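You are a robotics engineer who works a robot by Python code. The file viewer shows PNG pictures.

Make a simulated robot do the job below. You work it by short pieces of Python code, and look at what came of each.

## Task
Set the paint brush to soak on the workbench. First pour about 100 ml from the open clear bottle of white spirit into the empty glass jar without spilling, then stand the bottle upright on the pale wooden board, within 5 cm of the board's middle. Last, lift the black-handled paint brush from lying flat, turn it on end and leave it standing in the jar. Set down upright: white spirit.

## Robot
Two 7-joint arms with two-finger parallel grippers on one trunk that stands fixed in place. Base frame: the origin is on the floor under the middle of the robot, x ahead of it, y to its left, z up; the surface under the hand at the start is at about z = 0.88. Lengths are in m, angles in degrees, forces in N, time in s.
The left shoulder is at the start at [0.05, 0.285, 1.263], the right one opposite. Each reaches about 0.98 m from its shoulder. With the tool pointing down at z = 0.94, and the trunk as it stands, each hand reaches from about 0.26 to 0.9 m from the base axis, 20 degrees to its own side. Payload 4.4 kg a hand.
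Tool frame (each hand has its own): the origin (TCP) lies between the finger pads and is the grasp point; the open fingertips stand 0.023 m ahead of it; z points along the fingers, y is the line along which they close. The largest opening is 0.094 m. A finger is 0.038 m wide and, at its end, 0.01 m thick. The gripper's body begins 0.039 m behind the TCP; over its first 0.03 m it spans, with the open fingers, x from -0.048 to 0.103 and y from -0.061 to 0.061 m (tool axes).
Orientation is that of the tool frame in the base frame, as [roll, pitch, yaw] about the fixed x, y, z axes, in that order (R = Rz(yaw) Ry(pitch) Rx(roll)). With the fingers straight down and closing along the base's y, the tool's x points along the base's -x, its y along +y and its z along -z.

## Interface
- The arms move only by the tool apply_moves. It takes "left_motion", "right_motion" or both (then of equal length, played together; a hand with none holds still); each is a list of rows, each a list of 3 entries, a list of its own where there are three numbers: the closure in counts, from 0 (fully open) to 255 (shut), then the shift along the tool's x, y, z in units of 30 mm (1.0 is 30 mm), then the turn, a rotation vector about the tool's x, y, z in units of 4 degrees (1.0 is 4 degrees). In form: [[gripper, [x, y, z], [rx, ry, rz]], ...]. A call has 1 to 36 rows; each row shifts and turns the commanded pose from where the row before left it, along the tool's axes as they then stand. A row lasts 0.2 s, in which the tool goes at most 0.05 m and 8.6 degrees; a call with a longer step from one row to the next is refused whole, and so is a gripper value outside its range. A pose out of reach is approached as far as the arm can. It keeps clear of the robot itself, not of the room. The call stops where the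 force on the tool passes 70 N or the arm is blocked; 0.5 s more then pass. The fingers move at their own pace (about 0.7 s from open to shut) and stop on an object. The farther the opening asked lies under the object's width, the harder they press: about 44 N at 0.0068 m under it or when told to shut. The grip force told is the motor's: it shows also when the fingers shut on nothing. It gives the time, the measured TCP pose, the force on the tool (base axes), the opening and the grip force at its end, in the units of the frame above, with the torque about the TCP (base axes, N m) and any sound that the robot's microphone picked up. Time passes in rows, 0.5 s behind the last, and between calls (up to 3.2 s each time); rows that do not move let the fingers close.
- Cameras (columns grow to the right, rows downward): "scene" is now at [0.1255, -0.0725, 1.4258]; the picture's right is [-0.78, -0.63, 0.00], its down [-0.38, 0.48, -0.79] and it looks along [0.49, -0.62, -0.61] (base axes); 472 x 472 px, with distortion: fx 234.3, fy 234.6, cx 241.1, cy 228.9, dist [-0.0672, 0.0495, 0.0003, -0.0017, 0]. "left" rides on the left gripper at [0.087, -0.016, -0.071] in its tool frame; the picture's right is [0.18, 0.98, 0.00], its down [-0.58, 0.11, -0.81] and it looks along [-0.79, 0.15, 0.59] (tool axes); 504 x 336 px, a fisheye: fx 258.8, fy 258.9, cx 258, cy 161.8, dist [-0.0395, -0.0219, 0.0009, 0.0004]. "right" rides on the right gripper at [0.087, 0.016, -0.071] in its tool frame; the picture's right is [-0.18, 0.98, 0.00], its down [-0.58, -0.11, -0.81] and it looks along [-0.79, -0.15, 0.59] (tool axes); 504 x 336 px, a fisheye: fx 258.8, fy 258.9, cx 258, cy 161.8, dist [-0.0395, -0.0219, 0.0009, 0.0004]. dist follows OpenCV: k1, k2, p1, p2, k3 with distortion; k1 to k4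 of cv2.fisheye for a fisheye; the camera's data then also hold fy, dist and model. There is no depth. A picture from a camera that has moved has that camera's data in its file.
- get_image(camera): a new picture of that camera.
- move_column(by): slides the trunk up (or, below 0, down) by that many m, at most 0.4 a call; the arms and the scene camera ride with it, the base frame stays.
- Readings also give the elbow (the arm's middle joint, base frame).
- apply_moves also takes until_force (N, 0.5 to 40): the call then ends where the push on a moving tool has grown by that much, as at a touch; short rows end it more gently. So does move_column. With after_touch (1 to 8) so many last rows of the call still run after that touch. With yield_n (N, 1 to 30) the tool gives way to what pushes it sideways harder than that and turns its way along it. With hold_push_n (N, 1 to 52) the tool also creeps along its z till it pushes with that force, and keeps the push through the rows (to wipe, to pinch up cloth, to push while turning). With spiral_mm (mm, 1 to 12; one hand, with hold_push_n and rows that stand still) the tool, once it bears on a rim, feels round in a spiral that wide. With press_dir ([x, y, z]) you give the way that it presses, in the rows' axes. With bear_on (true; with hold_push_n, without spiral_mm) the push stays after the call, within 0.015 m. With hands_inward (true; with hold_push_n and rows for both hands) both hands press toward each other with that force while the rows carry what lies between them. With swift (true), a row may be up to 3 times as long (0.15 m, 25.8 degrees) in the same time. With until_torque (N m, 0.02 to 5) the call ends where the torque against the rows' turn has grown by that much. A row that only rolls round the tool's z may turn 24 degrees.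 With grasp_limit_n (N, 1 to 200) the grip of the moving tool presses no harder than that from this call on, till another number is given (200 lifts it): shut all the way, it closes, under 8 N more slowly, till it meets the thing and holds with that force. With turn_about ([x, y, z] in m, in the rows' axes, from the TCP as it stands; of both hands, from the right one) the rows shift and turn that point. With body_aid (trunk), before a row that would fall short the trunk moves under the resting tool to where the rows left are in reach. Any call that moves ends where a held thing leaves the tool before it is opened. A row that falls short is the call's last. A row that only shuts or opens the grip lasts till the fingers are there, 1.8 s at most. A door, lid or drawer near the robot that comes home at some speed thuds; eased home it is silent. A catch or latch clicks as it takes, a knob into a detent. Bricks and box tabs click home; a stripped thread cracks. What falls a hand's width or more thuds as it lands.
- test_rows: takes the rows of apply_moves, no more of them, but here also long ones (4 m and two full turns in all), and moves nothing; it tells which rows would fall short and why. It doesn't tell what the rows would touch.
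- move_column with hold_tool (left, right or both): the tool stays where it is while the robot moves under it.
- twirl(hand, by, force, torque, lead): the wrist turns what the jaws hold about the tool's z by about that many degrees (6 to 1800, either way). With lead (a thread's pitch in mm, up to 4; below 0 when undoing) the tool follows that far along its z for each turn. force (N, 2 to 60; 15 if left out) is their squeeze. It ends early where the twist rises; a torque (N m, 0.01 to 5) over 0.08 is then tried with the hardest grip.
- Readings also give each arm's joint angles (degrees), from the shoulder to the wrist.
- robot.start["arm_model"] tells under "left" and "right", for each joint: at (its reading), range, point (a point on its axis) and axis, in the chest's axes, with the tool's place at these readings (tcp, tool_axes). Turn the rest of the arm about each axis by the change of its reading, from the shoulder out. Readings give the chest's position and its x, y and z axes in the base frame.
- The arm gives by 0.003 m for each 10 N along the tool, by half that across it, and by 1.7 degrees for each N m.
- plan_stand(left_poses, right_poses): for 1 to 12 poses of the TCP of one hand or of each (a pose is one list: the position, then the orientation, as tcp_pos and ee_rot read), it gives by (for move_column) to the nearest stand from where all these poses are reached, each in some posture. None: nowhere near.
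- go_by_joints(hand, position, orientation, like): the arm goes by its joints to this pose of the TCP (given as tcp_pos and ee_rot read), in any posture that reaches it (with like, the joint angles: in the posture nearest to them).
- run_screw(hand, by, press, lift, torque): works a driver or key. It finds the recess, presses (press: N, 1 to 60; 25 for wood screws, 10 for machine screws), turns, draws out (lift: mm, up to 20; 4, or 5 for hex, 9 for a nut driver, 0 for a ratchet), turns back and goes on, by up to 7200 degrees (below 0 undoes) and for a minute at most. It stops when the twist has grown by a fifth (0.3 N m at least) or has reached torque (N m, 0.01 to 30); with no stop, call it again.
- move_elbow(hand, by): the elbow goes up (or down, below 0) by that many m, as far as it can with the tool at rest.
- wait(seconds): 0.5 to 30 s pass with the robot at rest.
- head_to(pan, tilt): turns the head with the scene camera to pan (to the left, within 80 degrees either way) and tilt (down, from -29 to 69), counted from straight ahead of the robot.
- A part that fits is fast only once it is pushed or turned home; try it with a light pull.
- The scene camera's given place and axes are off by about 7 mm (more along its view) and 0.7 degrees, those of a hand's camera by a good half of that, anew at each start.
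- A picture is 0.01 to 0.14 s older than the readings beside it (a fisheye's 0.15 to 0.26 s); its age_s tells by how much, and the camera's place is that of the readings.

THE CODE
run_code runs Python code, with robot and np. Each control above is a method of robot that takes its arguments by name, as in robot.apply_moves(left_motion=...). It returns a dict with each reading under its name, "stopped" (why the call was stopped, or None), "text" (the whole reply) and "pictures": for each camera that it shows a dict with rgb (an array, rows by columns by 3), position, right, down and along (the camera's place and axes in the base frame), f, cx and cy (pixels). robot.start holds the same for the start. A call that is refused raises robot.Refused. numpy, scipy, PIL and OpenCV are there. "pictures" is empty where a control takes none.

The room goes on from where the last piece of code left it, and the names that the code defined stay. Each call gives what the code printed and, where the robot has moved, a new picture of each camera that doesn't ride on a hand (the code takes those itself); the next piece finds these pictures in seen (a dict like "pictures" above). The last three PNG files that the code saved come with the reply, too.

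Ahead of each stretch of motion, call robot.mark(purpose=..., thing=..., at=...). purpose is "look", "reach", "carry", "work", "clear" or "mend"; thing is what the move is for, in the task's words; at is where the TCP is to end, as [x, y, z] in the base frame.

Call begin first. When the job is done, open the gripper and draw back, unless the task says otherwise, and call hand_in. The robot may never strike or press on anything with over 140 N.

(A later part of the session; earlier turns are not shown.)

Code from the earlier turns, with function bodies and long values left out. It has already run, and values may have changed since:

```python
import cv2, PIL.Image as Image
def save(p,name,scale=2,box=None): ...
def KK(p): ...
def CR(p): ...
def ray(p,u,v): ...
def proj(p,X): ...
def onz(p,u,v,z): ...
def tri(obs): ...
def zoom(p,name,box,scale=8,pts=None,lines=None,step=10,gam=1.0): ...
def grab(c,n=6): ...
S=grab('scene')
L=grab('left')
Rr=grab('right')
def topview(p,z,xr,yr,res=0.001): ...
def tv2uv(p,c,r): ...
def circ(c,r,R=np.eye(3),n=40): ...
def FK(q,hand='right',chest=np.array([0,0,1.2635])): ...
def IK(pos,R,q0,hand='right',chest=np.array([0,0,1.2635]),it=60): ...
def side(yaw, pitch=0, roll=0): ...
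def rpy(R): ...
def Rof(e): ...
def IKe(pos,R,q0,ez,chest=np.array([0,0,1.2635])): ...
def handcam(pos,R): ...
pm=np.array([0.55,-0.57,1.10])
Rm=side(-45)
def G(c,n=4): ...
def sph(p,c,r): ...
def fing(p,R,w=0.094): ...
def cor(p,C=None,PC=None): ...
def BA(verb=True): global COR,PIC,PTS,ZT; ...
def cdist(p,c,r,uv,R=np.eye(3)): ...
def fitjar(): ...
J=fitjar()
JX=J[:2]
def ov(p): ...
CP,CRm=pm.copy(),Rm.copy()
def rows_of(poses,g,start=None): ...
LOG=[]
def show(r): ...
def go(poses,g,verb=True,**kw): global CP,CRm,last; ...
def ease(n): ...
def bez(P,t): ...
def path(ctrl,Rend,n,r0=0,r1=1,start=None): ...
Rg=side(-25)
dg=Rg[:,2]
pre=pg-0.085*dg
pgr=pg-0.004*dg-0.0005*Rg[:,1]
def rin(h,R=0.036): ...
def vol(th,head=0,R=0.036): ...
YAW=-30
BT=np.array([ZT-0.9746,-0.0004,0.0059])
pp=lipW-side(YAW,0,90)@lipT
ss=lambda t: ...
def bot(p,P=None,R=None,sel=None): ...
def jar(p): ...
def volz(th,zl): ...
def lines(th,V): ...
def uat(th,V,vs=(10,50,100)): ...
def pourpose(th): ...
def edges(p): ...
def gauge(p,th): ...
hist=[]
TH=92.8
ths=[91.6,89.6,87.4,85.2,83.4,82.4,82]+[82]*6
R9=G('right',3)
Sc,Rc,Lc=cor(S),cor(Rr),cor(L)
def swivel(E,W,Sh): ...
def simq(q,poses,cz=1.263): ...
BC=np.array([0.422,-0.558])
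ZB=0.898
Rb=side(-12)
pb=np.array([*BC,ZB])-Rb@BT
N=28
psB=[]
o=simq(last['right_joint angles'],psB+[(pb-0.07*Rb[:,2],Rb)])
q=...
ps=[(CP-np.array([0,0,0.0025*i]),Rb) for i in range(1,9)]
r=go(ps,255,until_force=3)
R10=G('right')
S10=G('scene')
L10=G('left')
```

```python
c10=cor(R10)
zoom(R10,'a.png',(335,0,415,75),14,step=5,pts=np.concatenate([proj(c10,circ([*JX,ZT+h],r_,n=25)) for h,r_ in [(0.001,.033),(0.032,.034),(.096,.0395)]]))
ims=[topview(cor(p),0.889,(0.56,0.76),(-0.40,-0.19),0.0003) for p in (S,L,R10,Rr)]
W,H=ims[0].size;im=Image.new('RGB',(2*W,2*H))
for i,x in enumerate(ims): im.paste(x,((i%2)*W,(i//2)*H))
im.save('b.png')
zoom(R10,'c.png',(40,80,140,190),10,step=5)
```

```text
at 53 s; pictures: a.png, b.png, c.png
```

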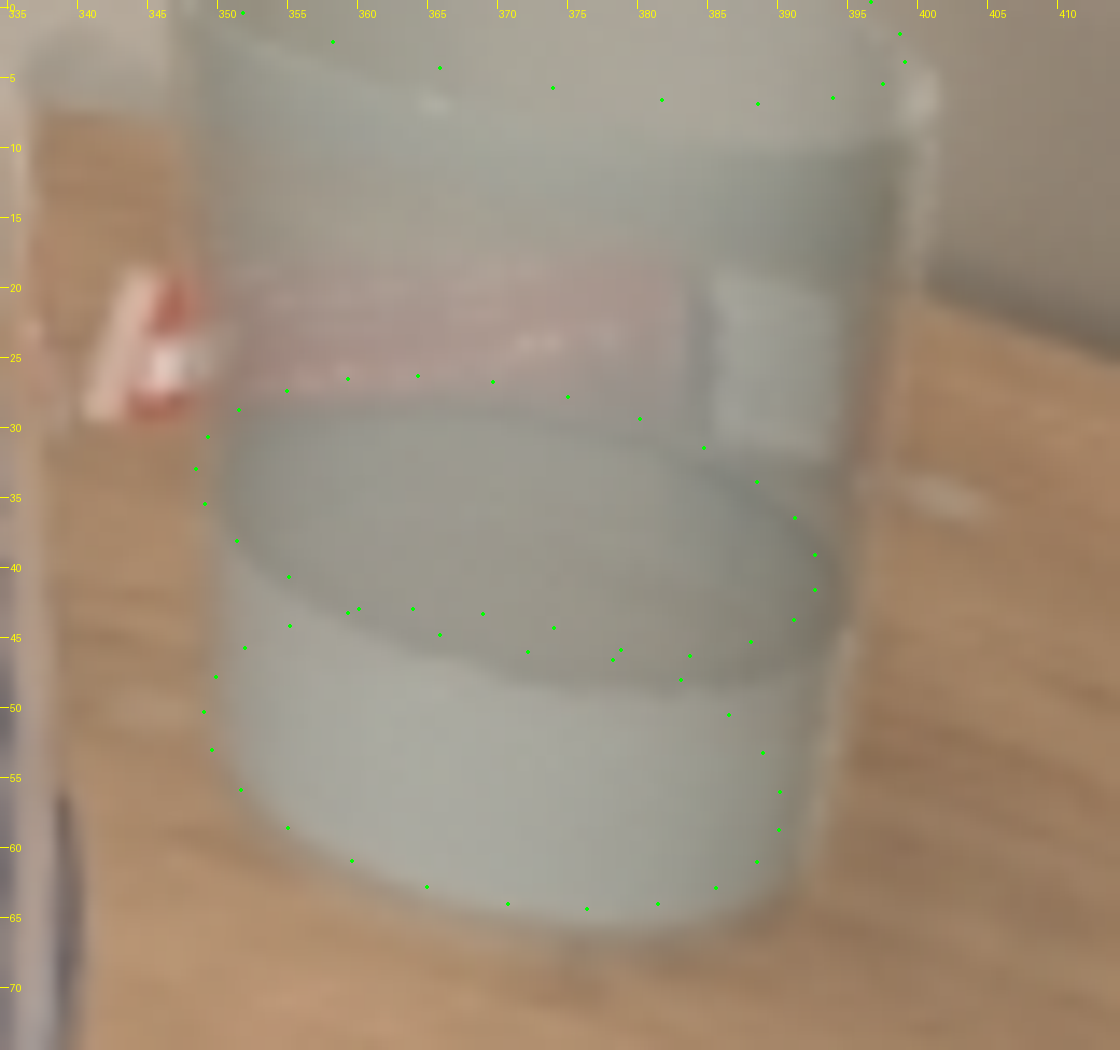

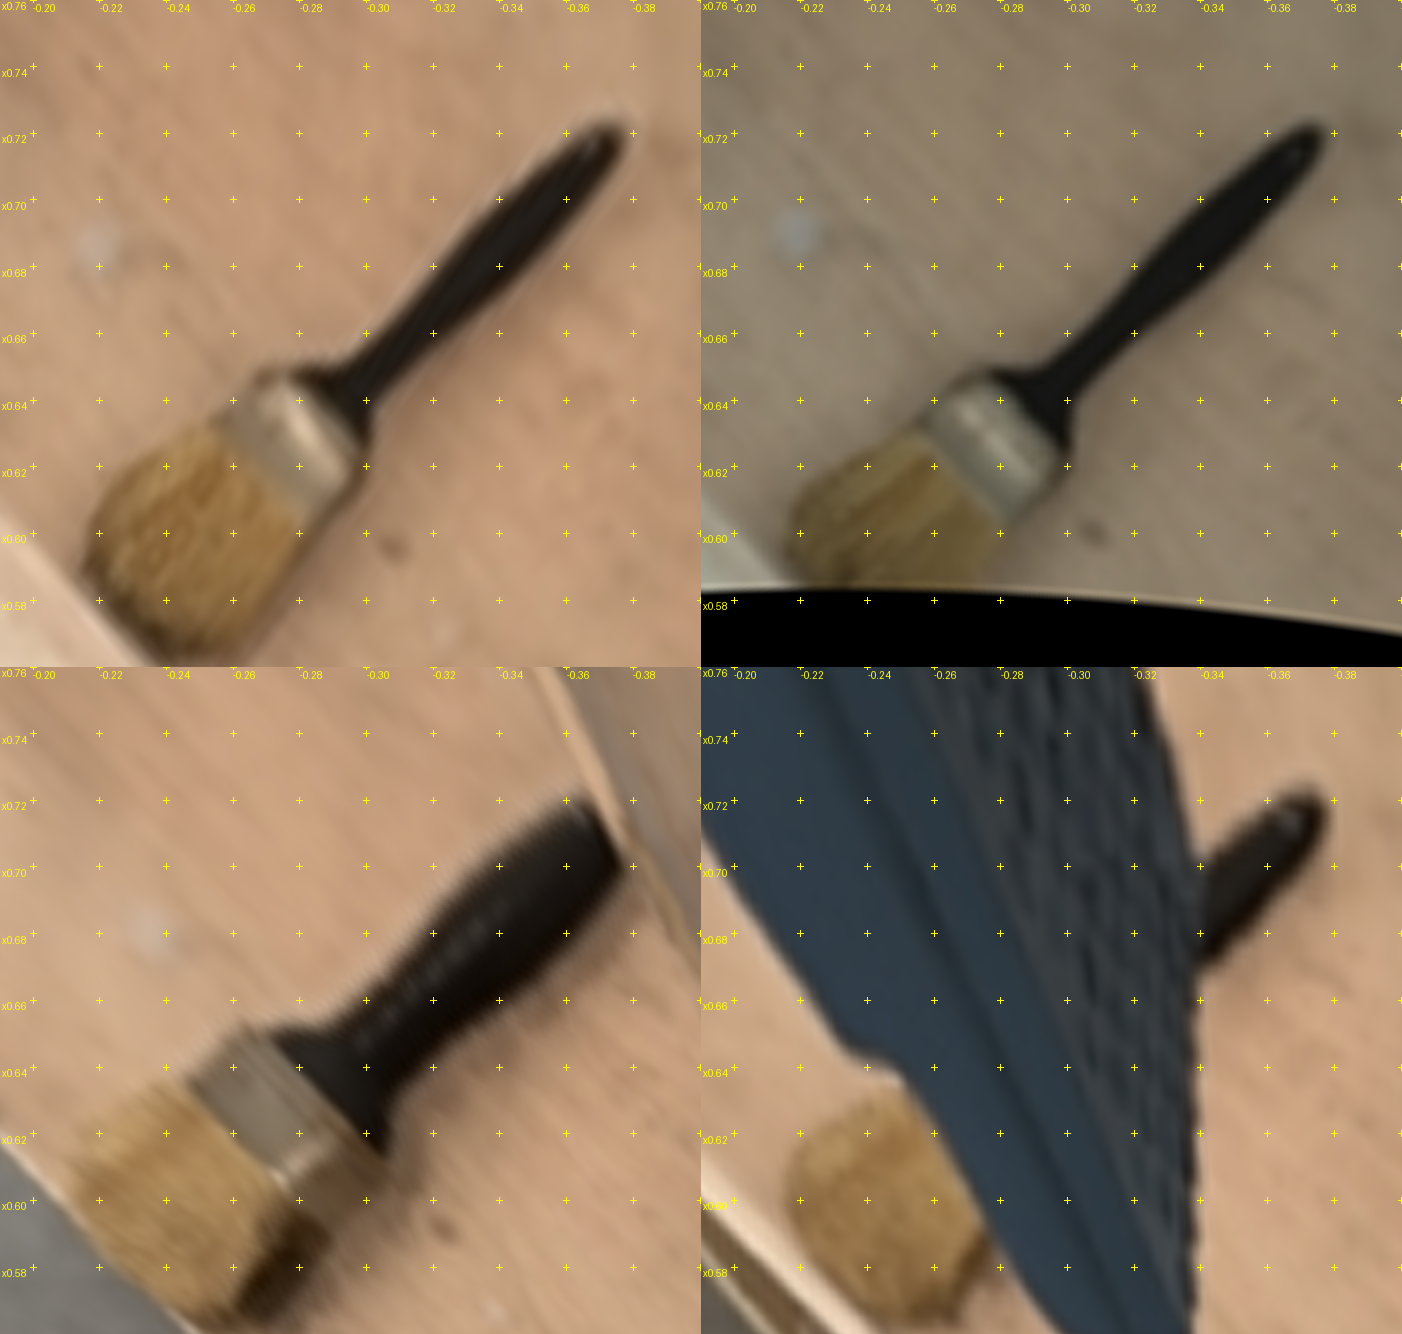

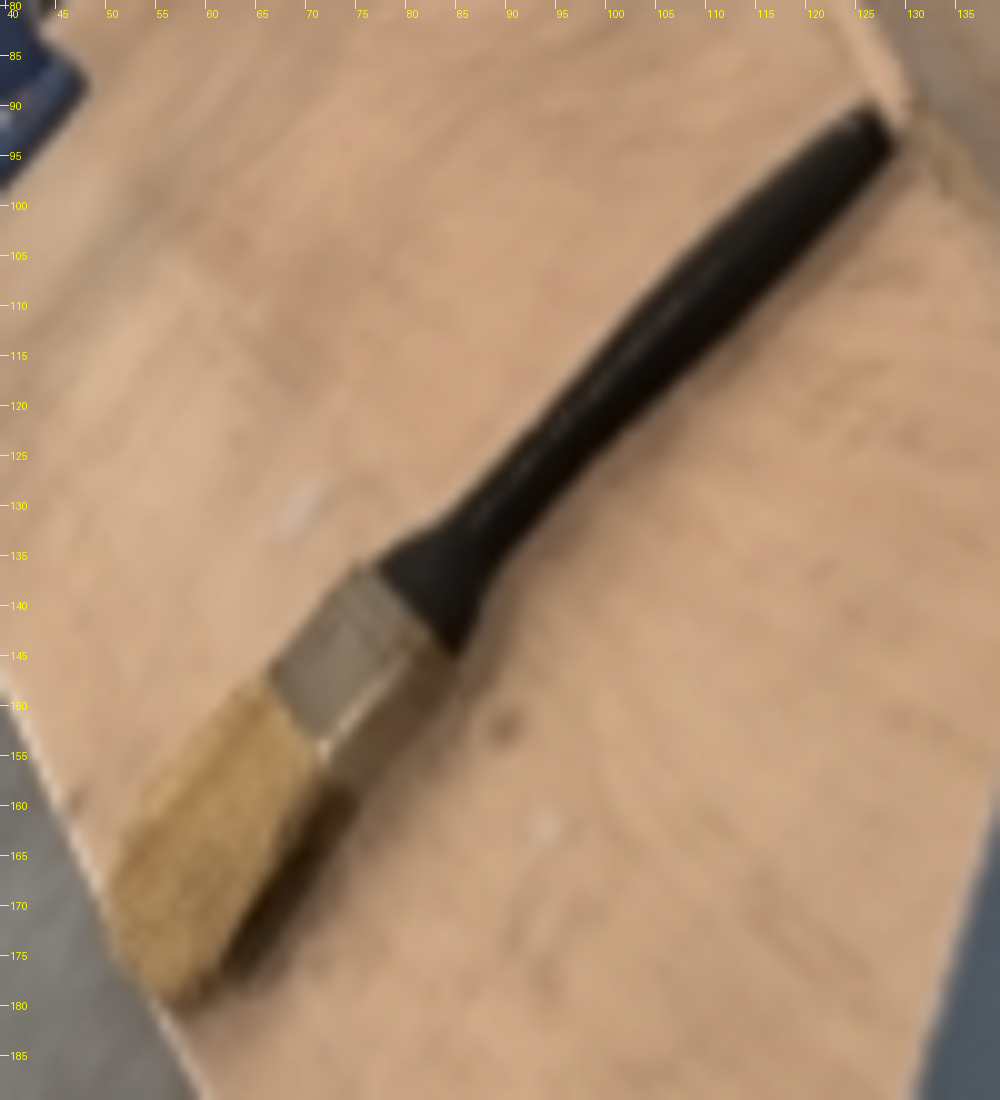

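```python
bend=np.array([0.575,-0.228]);bdir=np.array([0.147,-0.148]);bdir/=np.linalg.norm(bdir)
byaw=np.degrees(np.arctan2(bdir[1],bdir[0])); GD=0.148
pk=np.array([*(bend+GD*bdir),0.905]);Rk=side(byaw,90);print(pk,byaw)
botpts=np.concatenate([circ([*BC,ZB+h],np.interp(h,[0,.16,.211,.242],[.037,.037,.0165,.014]),n=16) for h in np.linspace(0,.242,16)])
def segd(P,a,b):
    t=np.clip((P-a)@(b-a)/((b-a)@(b-a)),0,1);return np.linalg.norm(P-a-t[:,None]*(b-a),axis=1).min()
def boxd(P,p,R,lo,hi):
    X=(P-p)@R; return np.linalg.norm(np.maximum(np.maximum(np.array(lo)-X,X-np.array(hi)),0),axis=1).min()
def clear(q,cz,brush=False,P=botpts):
    p,R,pts,_=FK(q,chest=np.array([0,0,cz]))
    d=[segd(P,pts[1],pts[3])-.07,segd(P,pts[3],pts[5])-.055,min(boxd(P,p,R,[-.048,-.065,-.13],[.048,.065,-.039]),boxd(P,p,R,[0,-.005,-.11],[.11,.037,-.055]),boxd(P,p,R,[-.019,.047,-.04],[.019,.061,.023]),boxd(P,p,R,[-.019,-.061,-.04],[.019,-.047,.023]))]
    if brush:d.append(boxd(P,p,R,[-GD,-.027,.005],[.06,.027,.03]))
    return np.round(d,3)
def rep(q,ps,cz,brush=False,st=2):
    o=simq(q,ps,cz)
    for i,((q,e),(p,R)) in enumerate(zip(o,ps)):
        if i%st==0 or i==len(ps)-1: print(p,q.round(0),round(e,4),'elb',FK(q,chest=np.array([0,0,cz]))[2][3].round(2),clear(q,cz,brush))
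    return q
CRm=Rb.copy()
pback=CP-0.07*Rb[:,2]+[0,0,0.025]
psR=path([CP-0.04*Rb[:,2],pback],Rb,6)
q=rep(last['right_joint angles'],psR,1.263)
UP=0.19
pov=pk+[0,0,0.085]
psK=path([[0.42,-0.38,1.24],pk+[-0.02,0.0,0.25],pov],Rk,20,0.1,.95,start=(pback+[0,0,UP],Rb))
q=rep(q,psK+[(pk,Rk)],1.263+UP)
Rj=side(-15);pj=np.array([*JX,J[2]+0.03+GD])-0.017*Rj[:,2]
psJ=path([pk+[0,0,0.30],[0.70,-0.48,1.30],pj+[0,0,0.16],pj],Rj,30,0.08,.6,start=(pk,Rk))
q=rep(q,psJ+[(pj-[0,0,0.06],Rj),(pj-[0,0,0.122],Rj)],1.263+UP,True)
```

```text
[ 0.6793 -0.333   0.905 ] -45.19422223746983
[ 0.4079 -0.5556  0.9931] [ 20.  96. -75. 126. -59. -68. -40.] 0.0001 elb [ 0.05 -0.7   1.29] [0.316 0.084 0.01 ]
[ 0.3794 -0.5495  0.999 ] [ 19.  98. -77. 129. -61. -71. -39.] 0.0 elb [ 0.04 -0.7   1.3 ] [0.323 0.113 0.014]
[ 0.354  -0.5441  1.0128] [ 18. 102. -79. 133. -62. -74. -38.] 0.0 elb [ 0.03 -0.7   1.33] [0.332 0.139 0.029]
[ 0.3476 -0.5427  1.0178] [ 17. 103. -79. 134. -63. -75. -37.] 0.0001 elb [ 0.03 -0.7   1.33] [0.334 0.146 0.034]
[ 0.3527 -0.5321  1.2098] [ 18. 102. -79. 135. -61. -75. -40.] 0.0 elb [ 0.03 -0.7   1.52] [0.437 0.177 0.07 ]
[ 0.3715 -0.5007  1.2137] [ 19.  97. -76. 136. -57. -75. -47.] 0.0 elb [ 0.04 -0.7   1.49] [0.423 0.172 0.06 ]
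[ 0.404  -0.4624  1.2137] [ 23.  92. -71. 139. -39. -71. -59.] 0.0001 elb [ 0.06 -0.71  1.45] [0.4   0.174 0.053]
[ 0.4497 -0.424   1.2055] [ 30.  81. -65. 138. -14. -72. -74.] 0.0 elb [ 0.1  -0.7   1.39] [0.346 0.177 0.072]
[ 0.5046 -0.3907  1.1866] [ 37.  70. -61. 131.   7. -77. -84.] 0.0 elb [ 0.15 -0.67  1.33] [0.265 0.156 0.116]
[ 0.5609 -0.3652  1.1566] [ 42.  59. -60. 119.  24. -81. -90.] 0.0 elb [ 0.21 -0.64  1.29] [0.188 0.12  0.157]
[ 0.6105 -0.3481  1.1178] [ 45.  50. -59. 105.  37. -83. -94.] 0.0 elb [ 0.26 -0.6   1.26] [0.128 0.088 0.189]
[ 0.647  -0.3385  1.0748] [ 47.  43. -58.  91.  47. -84. -99.] 0.0 elb [ 0.29 -0.56  1.24] [0.088 0.064 0.214]
[ 0.6685 -0.3343  1.0335] [  48.   37.  -58.   78.   54.  -84. -103.] 0.0 elb [ 0.31 -0.53  1.23] [0.065 0.052 0.23 ]
[ 0.6776 -0.3331  1.0009] [  48.   34.  -58.   70.   56.  -83. -106.] 0.0 elb [ 0.32 -0.51  1.22] [0.058 0.049 0.238]
[ 0.6793 -0.333   0.905 ] [  45.   28.  -59.   57.   54.  -74. -112.] 0.0 elb [ 0.32 -0.47  1.19] [0.06  0.054 0.239]
[ 0.6793 -0.3332  0.9213] [  45.   29.  -59.   60.   54.  -75. -111.] 0.0 elb [ 0.32 -0.48  1.2 ] [0.058 0.051 0.239 0.277]
[ 0.6796 -0.3355  0.9654] [  47.   32.  -58.   66.   55.  -80. -108.] 0.0 elb [ 0.32 -0.49  1.21] [0.056 0.046 0.238 0.276]
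[ 0.6802 -0.3429  1.0194] [  48.   36.  -58.   74.   54.  -82. -106.] 0.0 elb [ 0.32 -0.52  1.23] [0.062 0.049 0.232 0.27 ]
[ 0.6807 -0.3582  1.0768] [  50.   42.  -59.   85.   47.  -82. -103.] 0.0 elb [ 0.3  -0.55  1.25] [0.082 0.064 0.221 0.258]
[ 0.6807 -0.3837  1.132 ] [  51.   48.  -59.   93.   38.  -79. -102.] 0.0 elb [ 0.29 -0.58  1.27] [0.113 0.086 0.211 0.236]
[ 0.679  -0.4201  1.1804] [  51.   54.  -59.  100.   29.  -74. -102.] 0.0 elb [ 0.26 -0.62  1.3 ] [0.154 0.107 0.188 0.203]
[ 0.675  -0.4666  1.2191] [  49.   61.  -59.  104.   17.  -64. -100.] 0.0 elb [ 0.22 -0.65  1.32] [0.203 0.119 0.158 0.177]
[ 0.6683 -0.5203  1.2459] [ 45.  68. -57. 105.  -0. -52. -92.] 0.0 elb [ 0.18 -0.67  1.34] [0.254 0.112 0.126 0.176]
[ 0.6593 -0.577   1.2602] [ 37.  73. -53. 102. -26. -42. -74.] 0.0 elb [ 0.14 -0.68  1.35] [0.291 0.083 0.117 0.205]
[ 0.649  -0.6315  1.2621] [ 34.  77. -51.  98. -35. -36. -64.] 0.0 elb [ 0.12 -0.69  1.37] [0.319 0.082 0.12  0.214]
[ 0.6388 -0.6788  1.2529] [ 31.  80. -50.  93. -42. -32. -54.] 0.0 elb [ 0.11 -0.7   1.38] [0.335 0.086 0.117 0.216]
[ 0.6302 -0.7152  1.2347] [ 28.  80. -50.  89. -51. -30. -43.] 0.0 elb [ 0.1  -0.7   1.38] [0.34  0.092 0.113 0.222]
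[ 0.624  -0.7391  1.2107] [ 26.  79. -49.  84. -60. -29. -35.] 0.0 elb [ 0.1  -0.69  1.37] [0.335 0.095 0.114 0.229]
[ 0.6206 -0.7516  1.1851] [ 24.  78. -50.  81. -66. -30. -29.] 0.0 elb [ 0.11 -0.69  1.36] [0.326 0.094 0.118 0.233]
[ 0.6194 -0.7557  1.1626] [ 24.  76. -50.  78. -70. -31. -25.] 0.0 elb [ 0.11 -0.69  1.35] [0.315 0.09  0.112 0.235]
[ 0.6194 -0.756   1.094 ] [ 23.  69. -52.  70. -80. -33. -18.] 0.0 elb [ 0.13 -0.67  1.31] [0.276 0.073 0.098 0.235]
[ 0.6194 -0.756   1.032 ] [ 24.  62. -54.  60. -89. -36. -10.] 0.0001 elb [ 0.14 -0.65  1.27] [0.236 0.055 0.098 0.235]
at 53 s; pictures: none, as the robot has not moved
```

```python
robot.mark(purpose='clear',thing='bottle of white spirit',at=pback.tolist())
r=go([(CP.copy(),Rb)]+psR,0,grasp_limit_n=200)
R11=G('right',2);R11['id']='R11'
UP=0.20
robot.mark(purpose='reach',thing='paint brush',at=pk.tolist())
r=robot.move_column(by=UP);CP=CP+[0,0,UP];show(r);last=r
psK=path([[0.42,-0.38,1.26],pk+[-0.02,0.0,0.25],pov],Rk,20,0.1,.95)
gK=np.round(np.linspace(0,110,20)).astype(int)
print(robot.test_rows(right_motion=rows_of(psK,gK))['text'])
rep(last['right_joint angles'],psK+[(pk,Rk)],r['chest position'][2],st=4)
zoom(R11,'a.png',(0,0,504,336),2,step=50)
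```

```text
t 54.7 stop None pos [ 0.3468 -0.5425  1.0157] err mm [-0.8  0.2 -2.1] rot err [ 0.07 -0.19 -0.1 ] F [-0.9, -0.1, 0.9] T [-0.01, 0.01, -0.01] w 0.0938 0.1 q [16.8, 102.1, -79.0, 133.4, -62.7, -75.3, -37.5] elb [0.0371, -0.6992, 1.3283] chest 1.2652
t 58.1 stop None pos [ 0.3469 -0.5415  1.2151] err mm [-0.7  1.2 -2.7] rot err [ 0.07 -0.19 -0.  ] F [-0.5, -0.6, -0.5] T [0.0, 0.0, -0.01] w 0.0938 0.2 q [16.7, 101.8, -79.2, 133.2, -62.9, -75.4, -37.5] elb [0.0341, -0.7004, 1.5298] chest 1.4661
every row is in reach
[ 0.3527 -0.5321  1.2204] [ 17. 101. -78. 134. -62. -75. -40.] 0.0 elb [ 0.04 -0.7   1.53] [0.445 0.181 0.078]
[ 0.404  -0.4624  1.2265] [ 23.  92. -70. 139. -39. -71. -59.] 0.0001 elb [ 0.06 -0.71  1.46] [0.408 0.18  0.065]
[ 0.5046 -0.3907  1.1967] [ 36.  69. -61. 131.   7. -77. -84.] 0.0 elb [ 0.15 -0.67  1.34] [0.272 0.164 0.118]
[ 0.6105 -0.3481  1.122 ] [ 45.  50. -59. 105.  36. -82. -94.] 0.0 elb [ 0.26 -0.6   1.27] [0.135 0.095 0.19 ]
[ 0.6685 -0.3343  1.0339] [  47.   37.  -58.   77.   53.  -83. -104.] 0.0 elb [ 0.31 -0.52  1.24] [0.072 0.059 0.23 ]
[ 0.6793 -0.333   0.905 ] [  44.   27.  -59.   55.   54.  -72. -112.] 0.0 elb [ 0.32 -0.46  1.2 ] [0.068 0.061 0.239]
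at 58 s; pictures: scene, a.png
```

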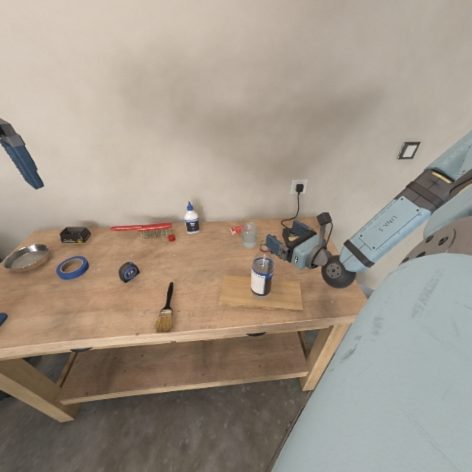

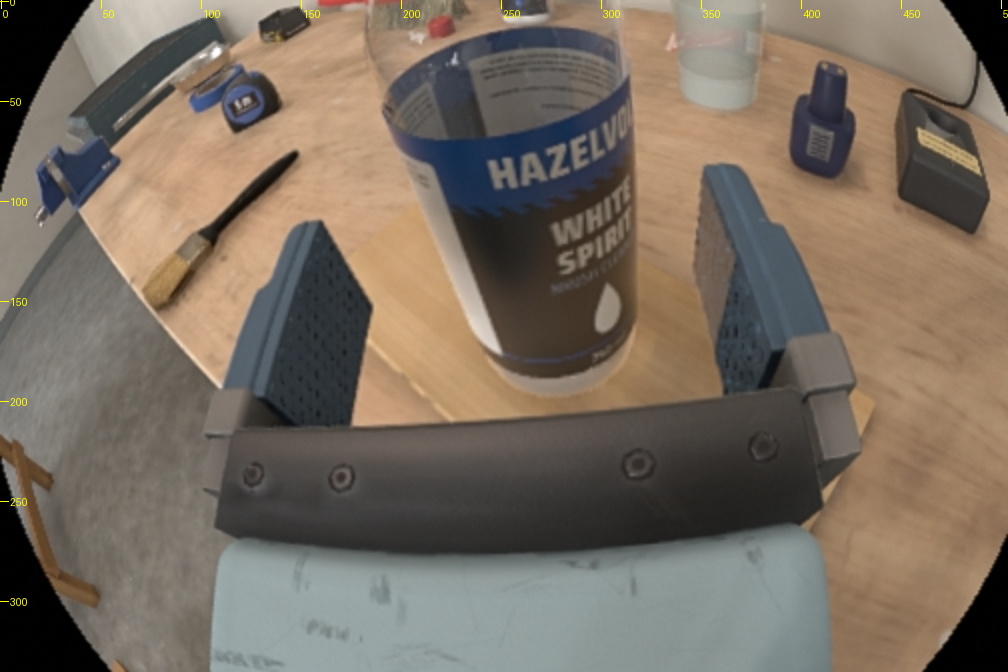

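```python
pov=pk+[0,0,0.05]
psK=path([[0.42,-0.38,1.26],pk+[-0.02,0.0,0.25],pov],Rk,20,0.1,.95)
r=go(psK,gK);print(clear(r['right_joint angles'],r['chest position'][2]))
R12=G('right');R12['id']='R12';L12=G('left');L12['id']='L12'
c12=cor(R12)
ax=np.array([[*(bend+s*bdir),0.888] for s in np.linspace(0,.208,20)])
zoom(R12,'a.png',(0,0,504,336),3,step=50,lines=[proj(c12,ax)]+[proj(c12,f[1:3]) for f in fing(pk,Rk,r['right_grip_width'])])
topview(c12,0.888,(0.56,0.76),(-0.40,-0.19),0.0003).save('b.png')
```

```text
t 62.4 stop None pos [ 0.6791 -0.3317  0.9554] err mm [-0.2  1.3  0.4] rot err [ 0.    0.28 -0.11] F [-0.3, -0.4, -1.0] T [-0.04, 0.0, -0.01] w 0.0534 0.0 q [45.9, 30.6, -58.9, 62.7, 54.9, -77.8, -109.2] elb [0.3199, -0.4851, 1.2127] chest 1.465
[0.063 0.054 0.241]
at 63 s; pictures: scene, a.png, b.png
```

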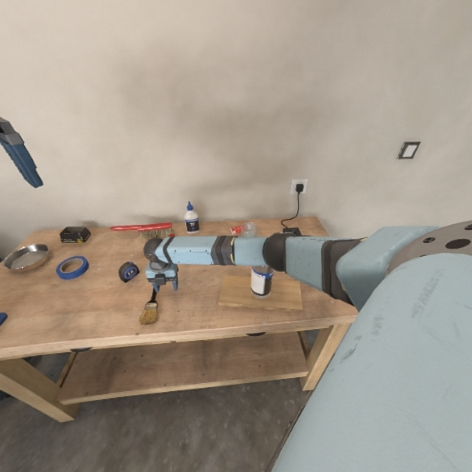

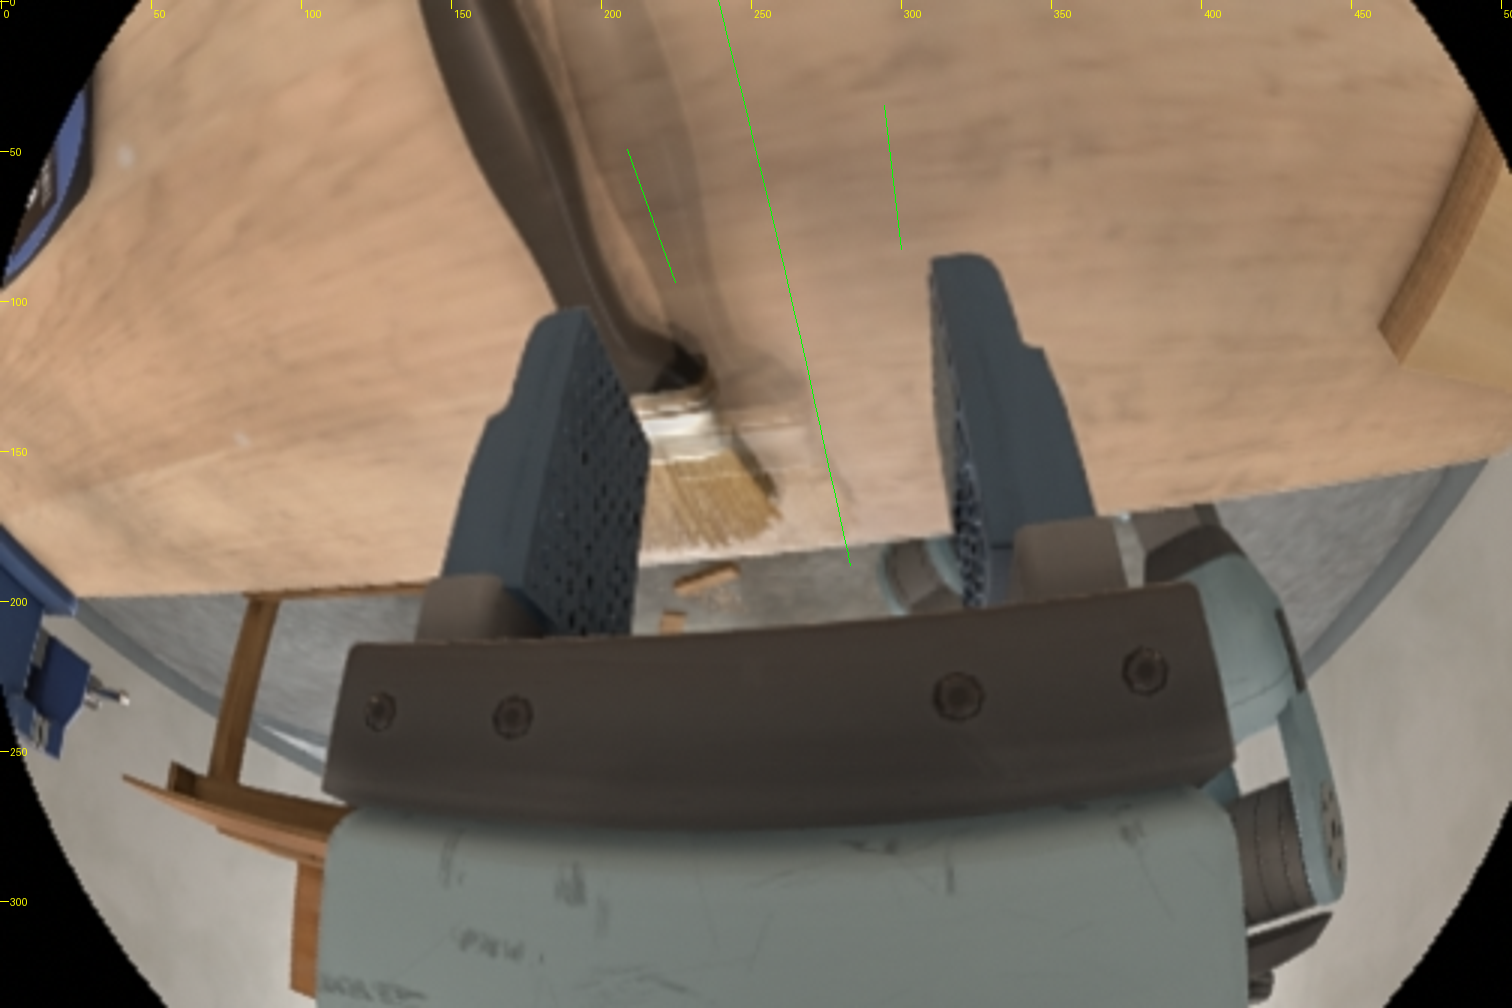

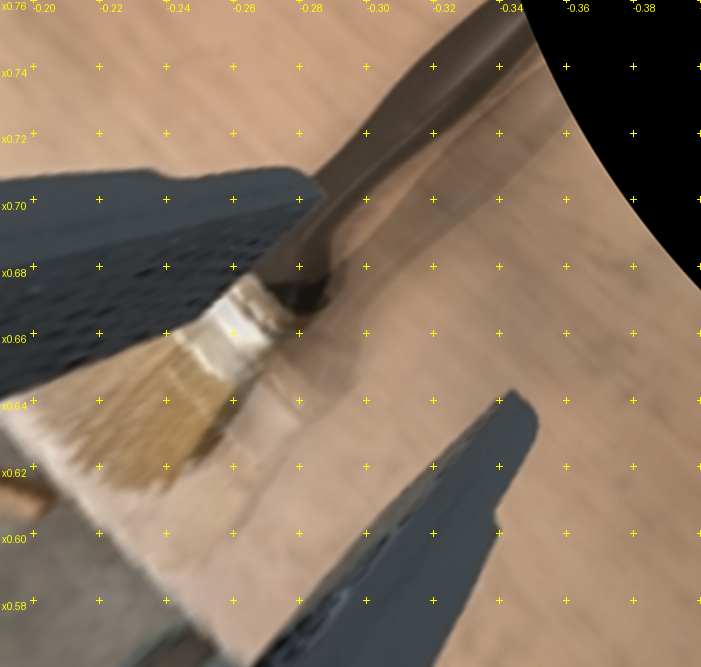

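```python
print(last['text'])
A=G('right',1);B=G('right',1);print(np.abs(A['rgbf']-B['rgbf']).mean())
R13=G('right');R13['id']='R13';L13=G('left');L13['id']='L13';S13=G('scene');S13['id']='S13'
zoom(R13,'a.png',(0,0,504,336),3,step=50)
ims=[topview(cor(p),0.888,(0.58,0.80),(-0.40,-0.17),0.0003) for p in (R13,L13,S13,L)]
W,H=ims[0].size;im=Image.new('RGB',(2*W,2*H))
for i,x in enumerate(ims): im.paste(x,((i%2)*W,(i//2)*H))
im.save('b.png')
zoom(L13,'c.png',(0,0,504,336),2,step=50)
```

```text
time_s: 62.4
left_tcp_pos: [0.5076, -0.0691, 1.5063]
left_ee_rot: [180.0, 0.1, 180.0]
left_contact_force: [0.4, 0.4, -0.5]
left_torque: [-0.03, 0.02, 0.01]
left_grip_width: 0.0937
left_grasp_force: 0.0
left_joint angles: [100.4, 5.9, -73.5, 89.0, -79.5, 107.4, -93.8]
left_elbow: [0.4621, 0.3109, 1.5447]
right_tcp_pos: [0.6791, -0.3317, 0.9554]
right_ee_rot: [179.8, 0.2, -45.3]
right_contact_force: [-0.3, -0.4, -1.0]
right_torque: [-0.04, 0.0, -0.01]
right_grip_width: 0.0534
right_grasp_force: 0.0
right_joint angles: [45.9, 30.6, -58.9, 62.7, 54.9, -77.8, -109.2]
right_elbow: [0.3199, -0.4851, 1.2127]
right joints allow a turn about the tool's z of: [330.0, -60.0]
trunk travel left (down, up): [-0.544, 0.02]
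chest position: [-0.0007, -0.0005, 1.465]
chest axes: [[1.0, 0.0, -0.0001], [0.0, 1.0, 0.0], [0.0001, 0.0, 1.0]]
head pan, tilt: [-51.3, 37.9]
0.8347171044343663
at 63 s; pictures: a.png, b.png, c.png
```

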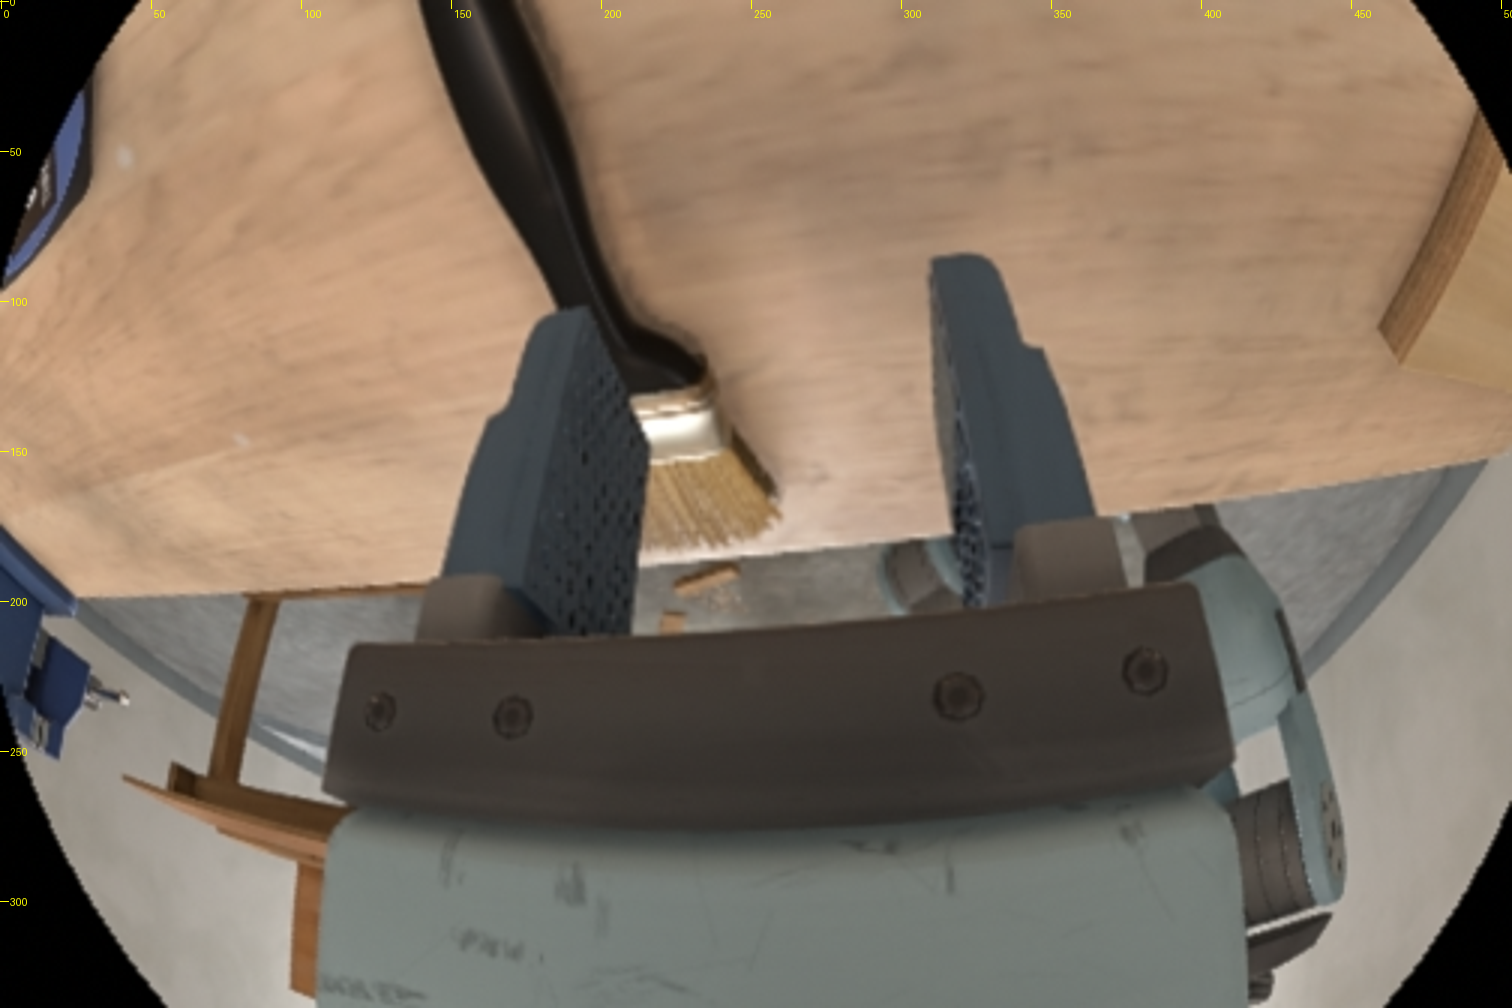

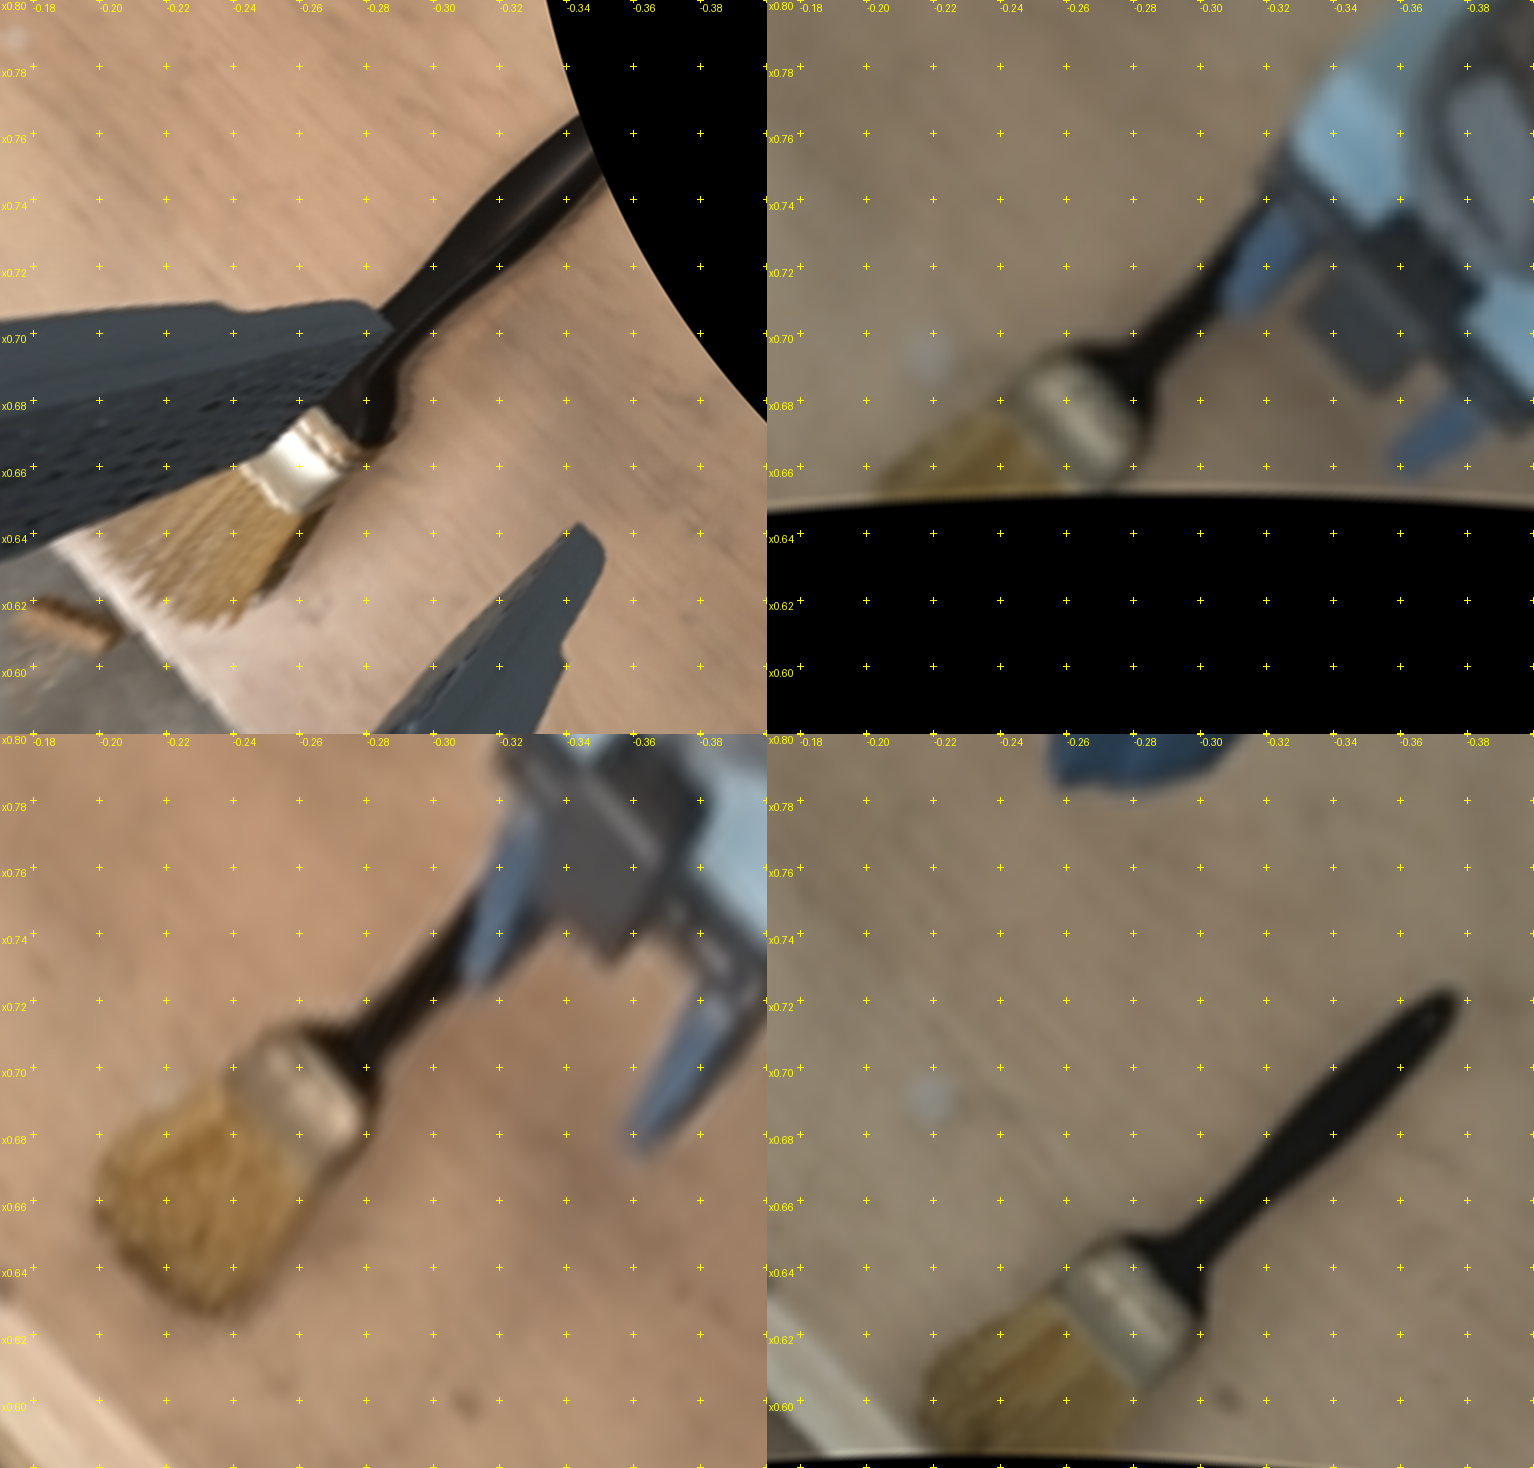

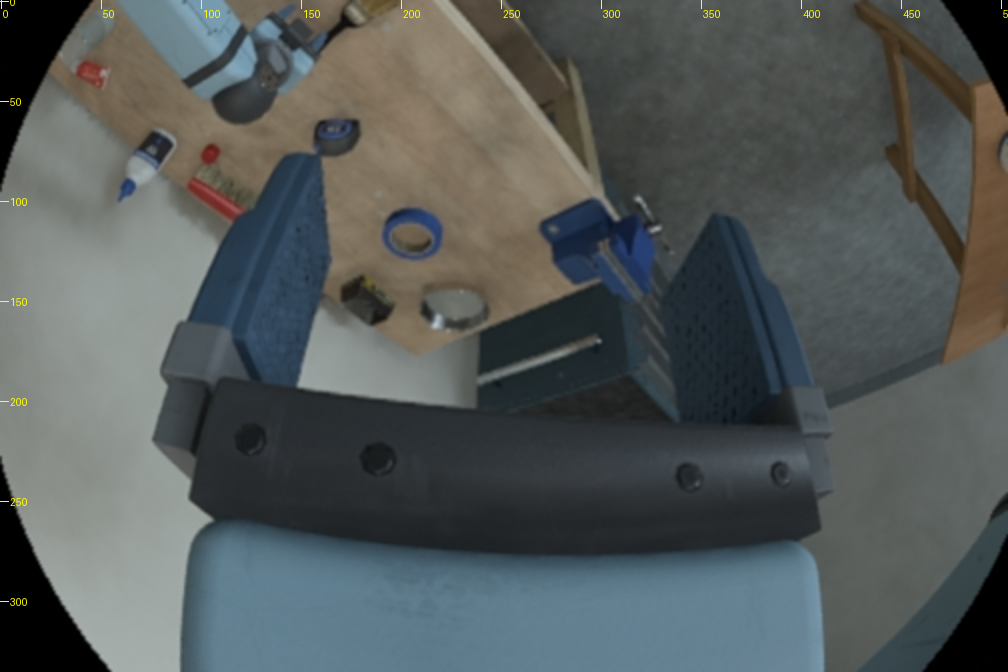

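```python
S14=G('scene',2);S14['id']='S14';L14=G('left',2);L14['id']='L14';R14=G('right',2);R14['id']='R14'
ims=[topview(cor(p),0.888,(0.58,0.80),(-0.40,-0.17),0.0003) for p in (R14,L14,S14,S13)]
W,H=ims[0].size;im=Image.new('RGB',(2*W,2*H))
for i,x in enumerate(ims): im.paste(x,((i%2)*W,(i//2)*H))
im.save('b.png')
print([ (p['age_s']) for p in (R13,L13,S13,R14,L14,S14)])
zoom(S14,'a.png',(0,180,350,360),4,step=50)
```

```text
[0.218, 0.238, 0.02, 0.218, 0.238, 0.02]
at 63 s; pictures: b.png, a.png
```

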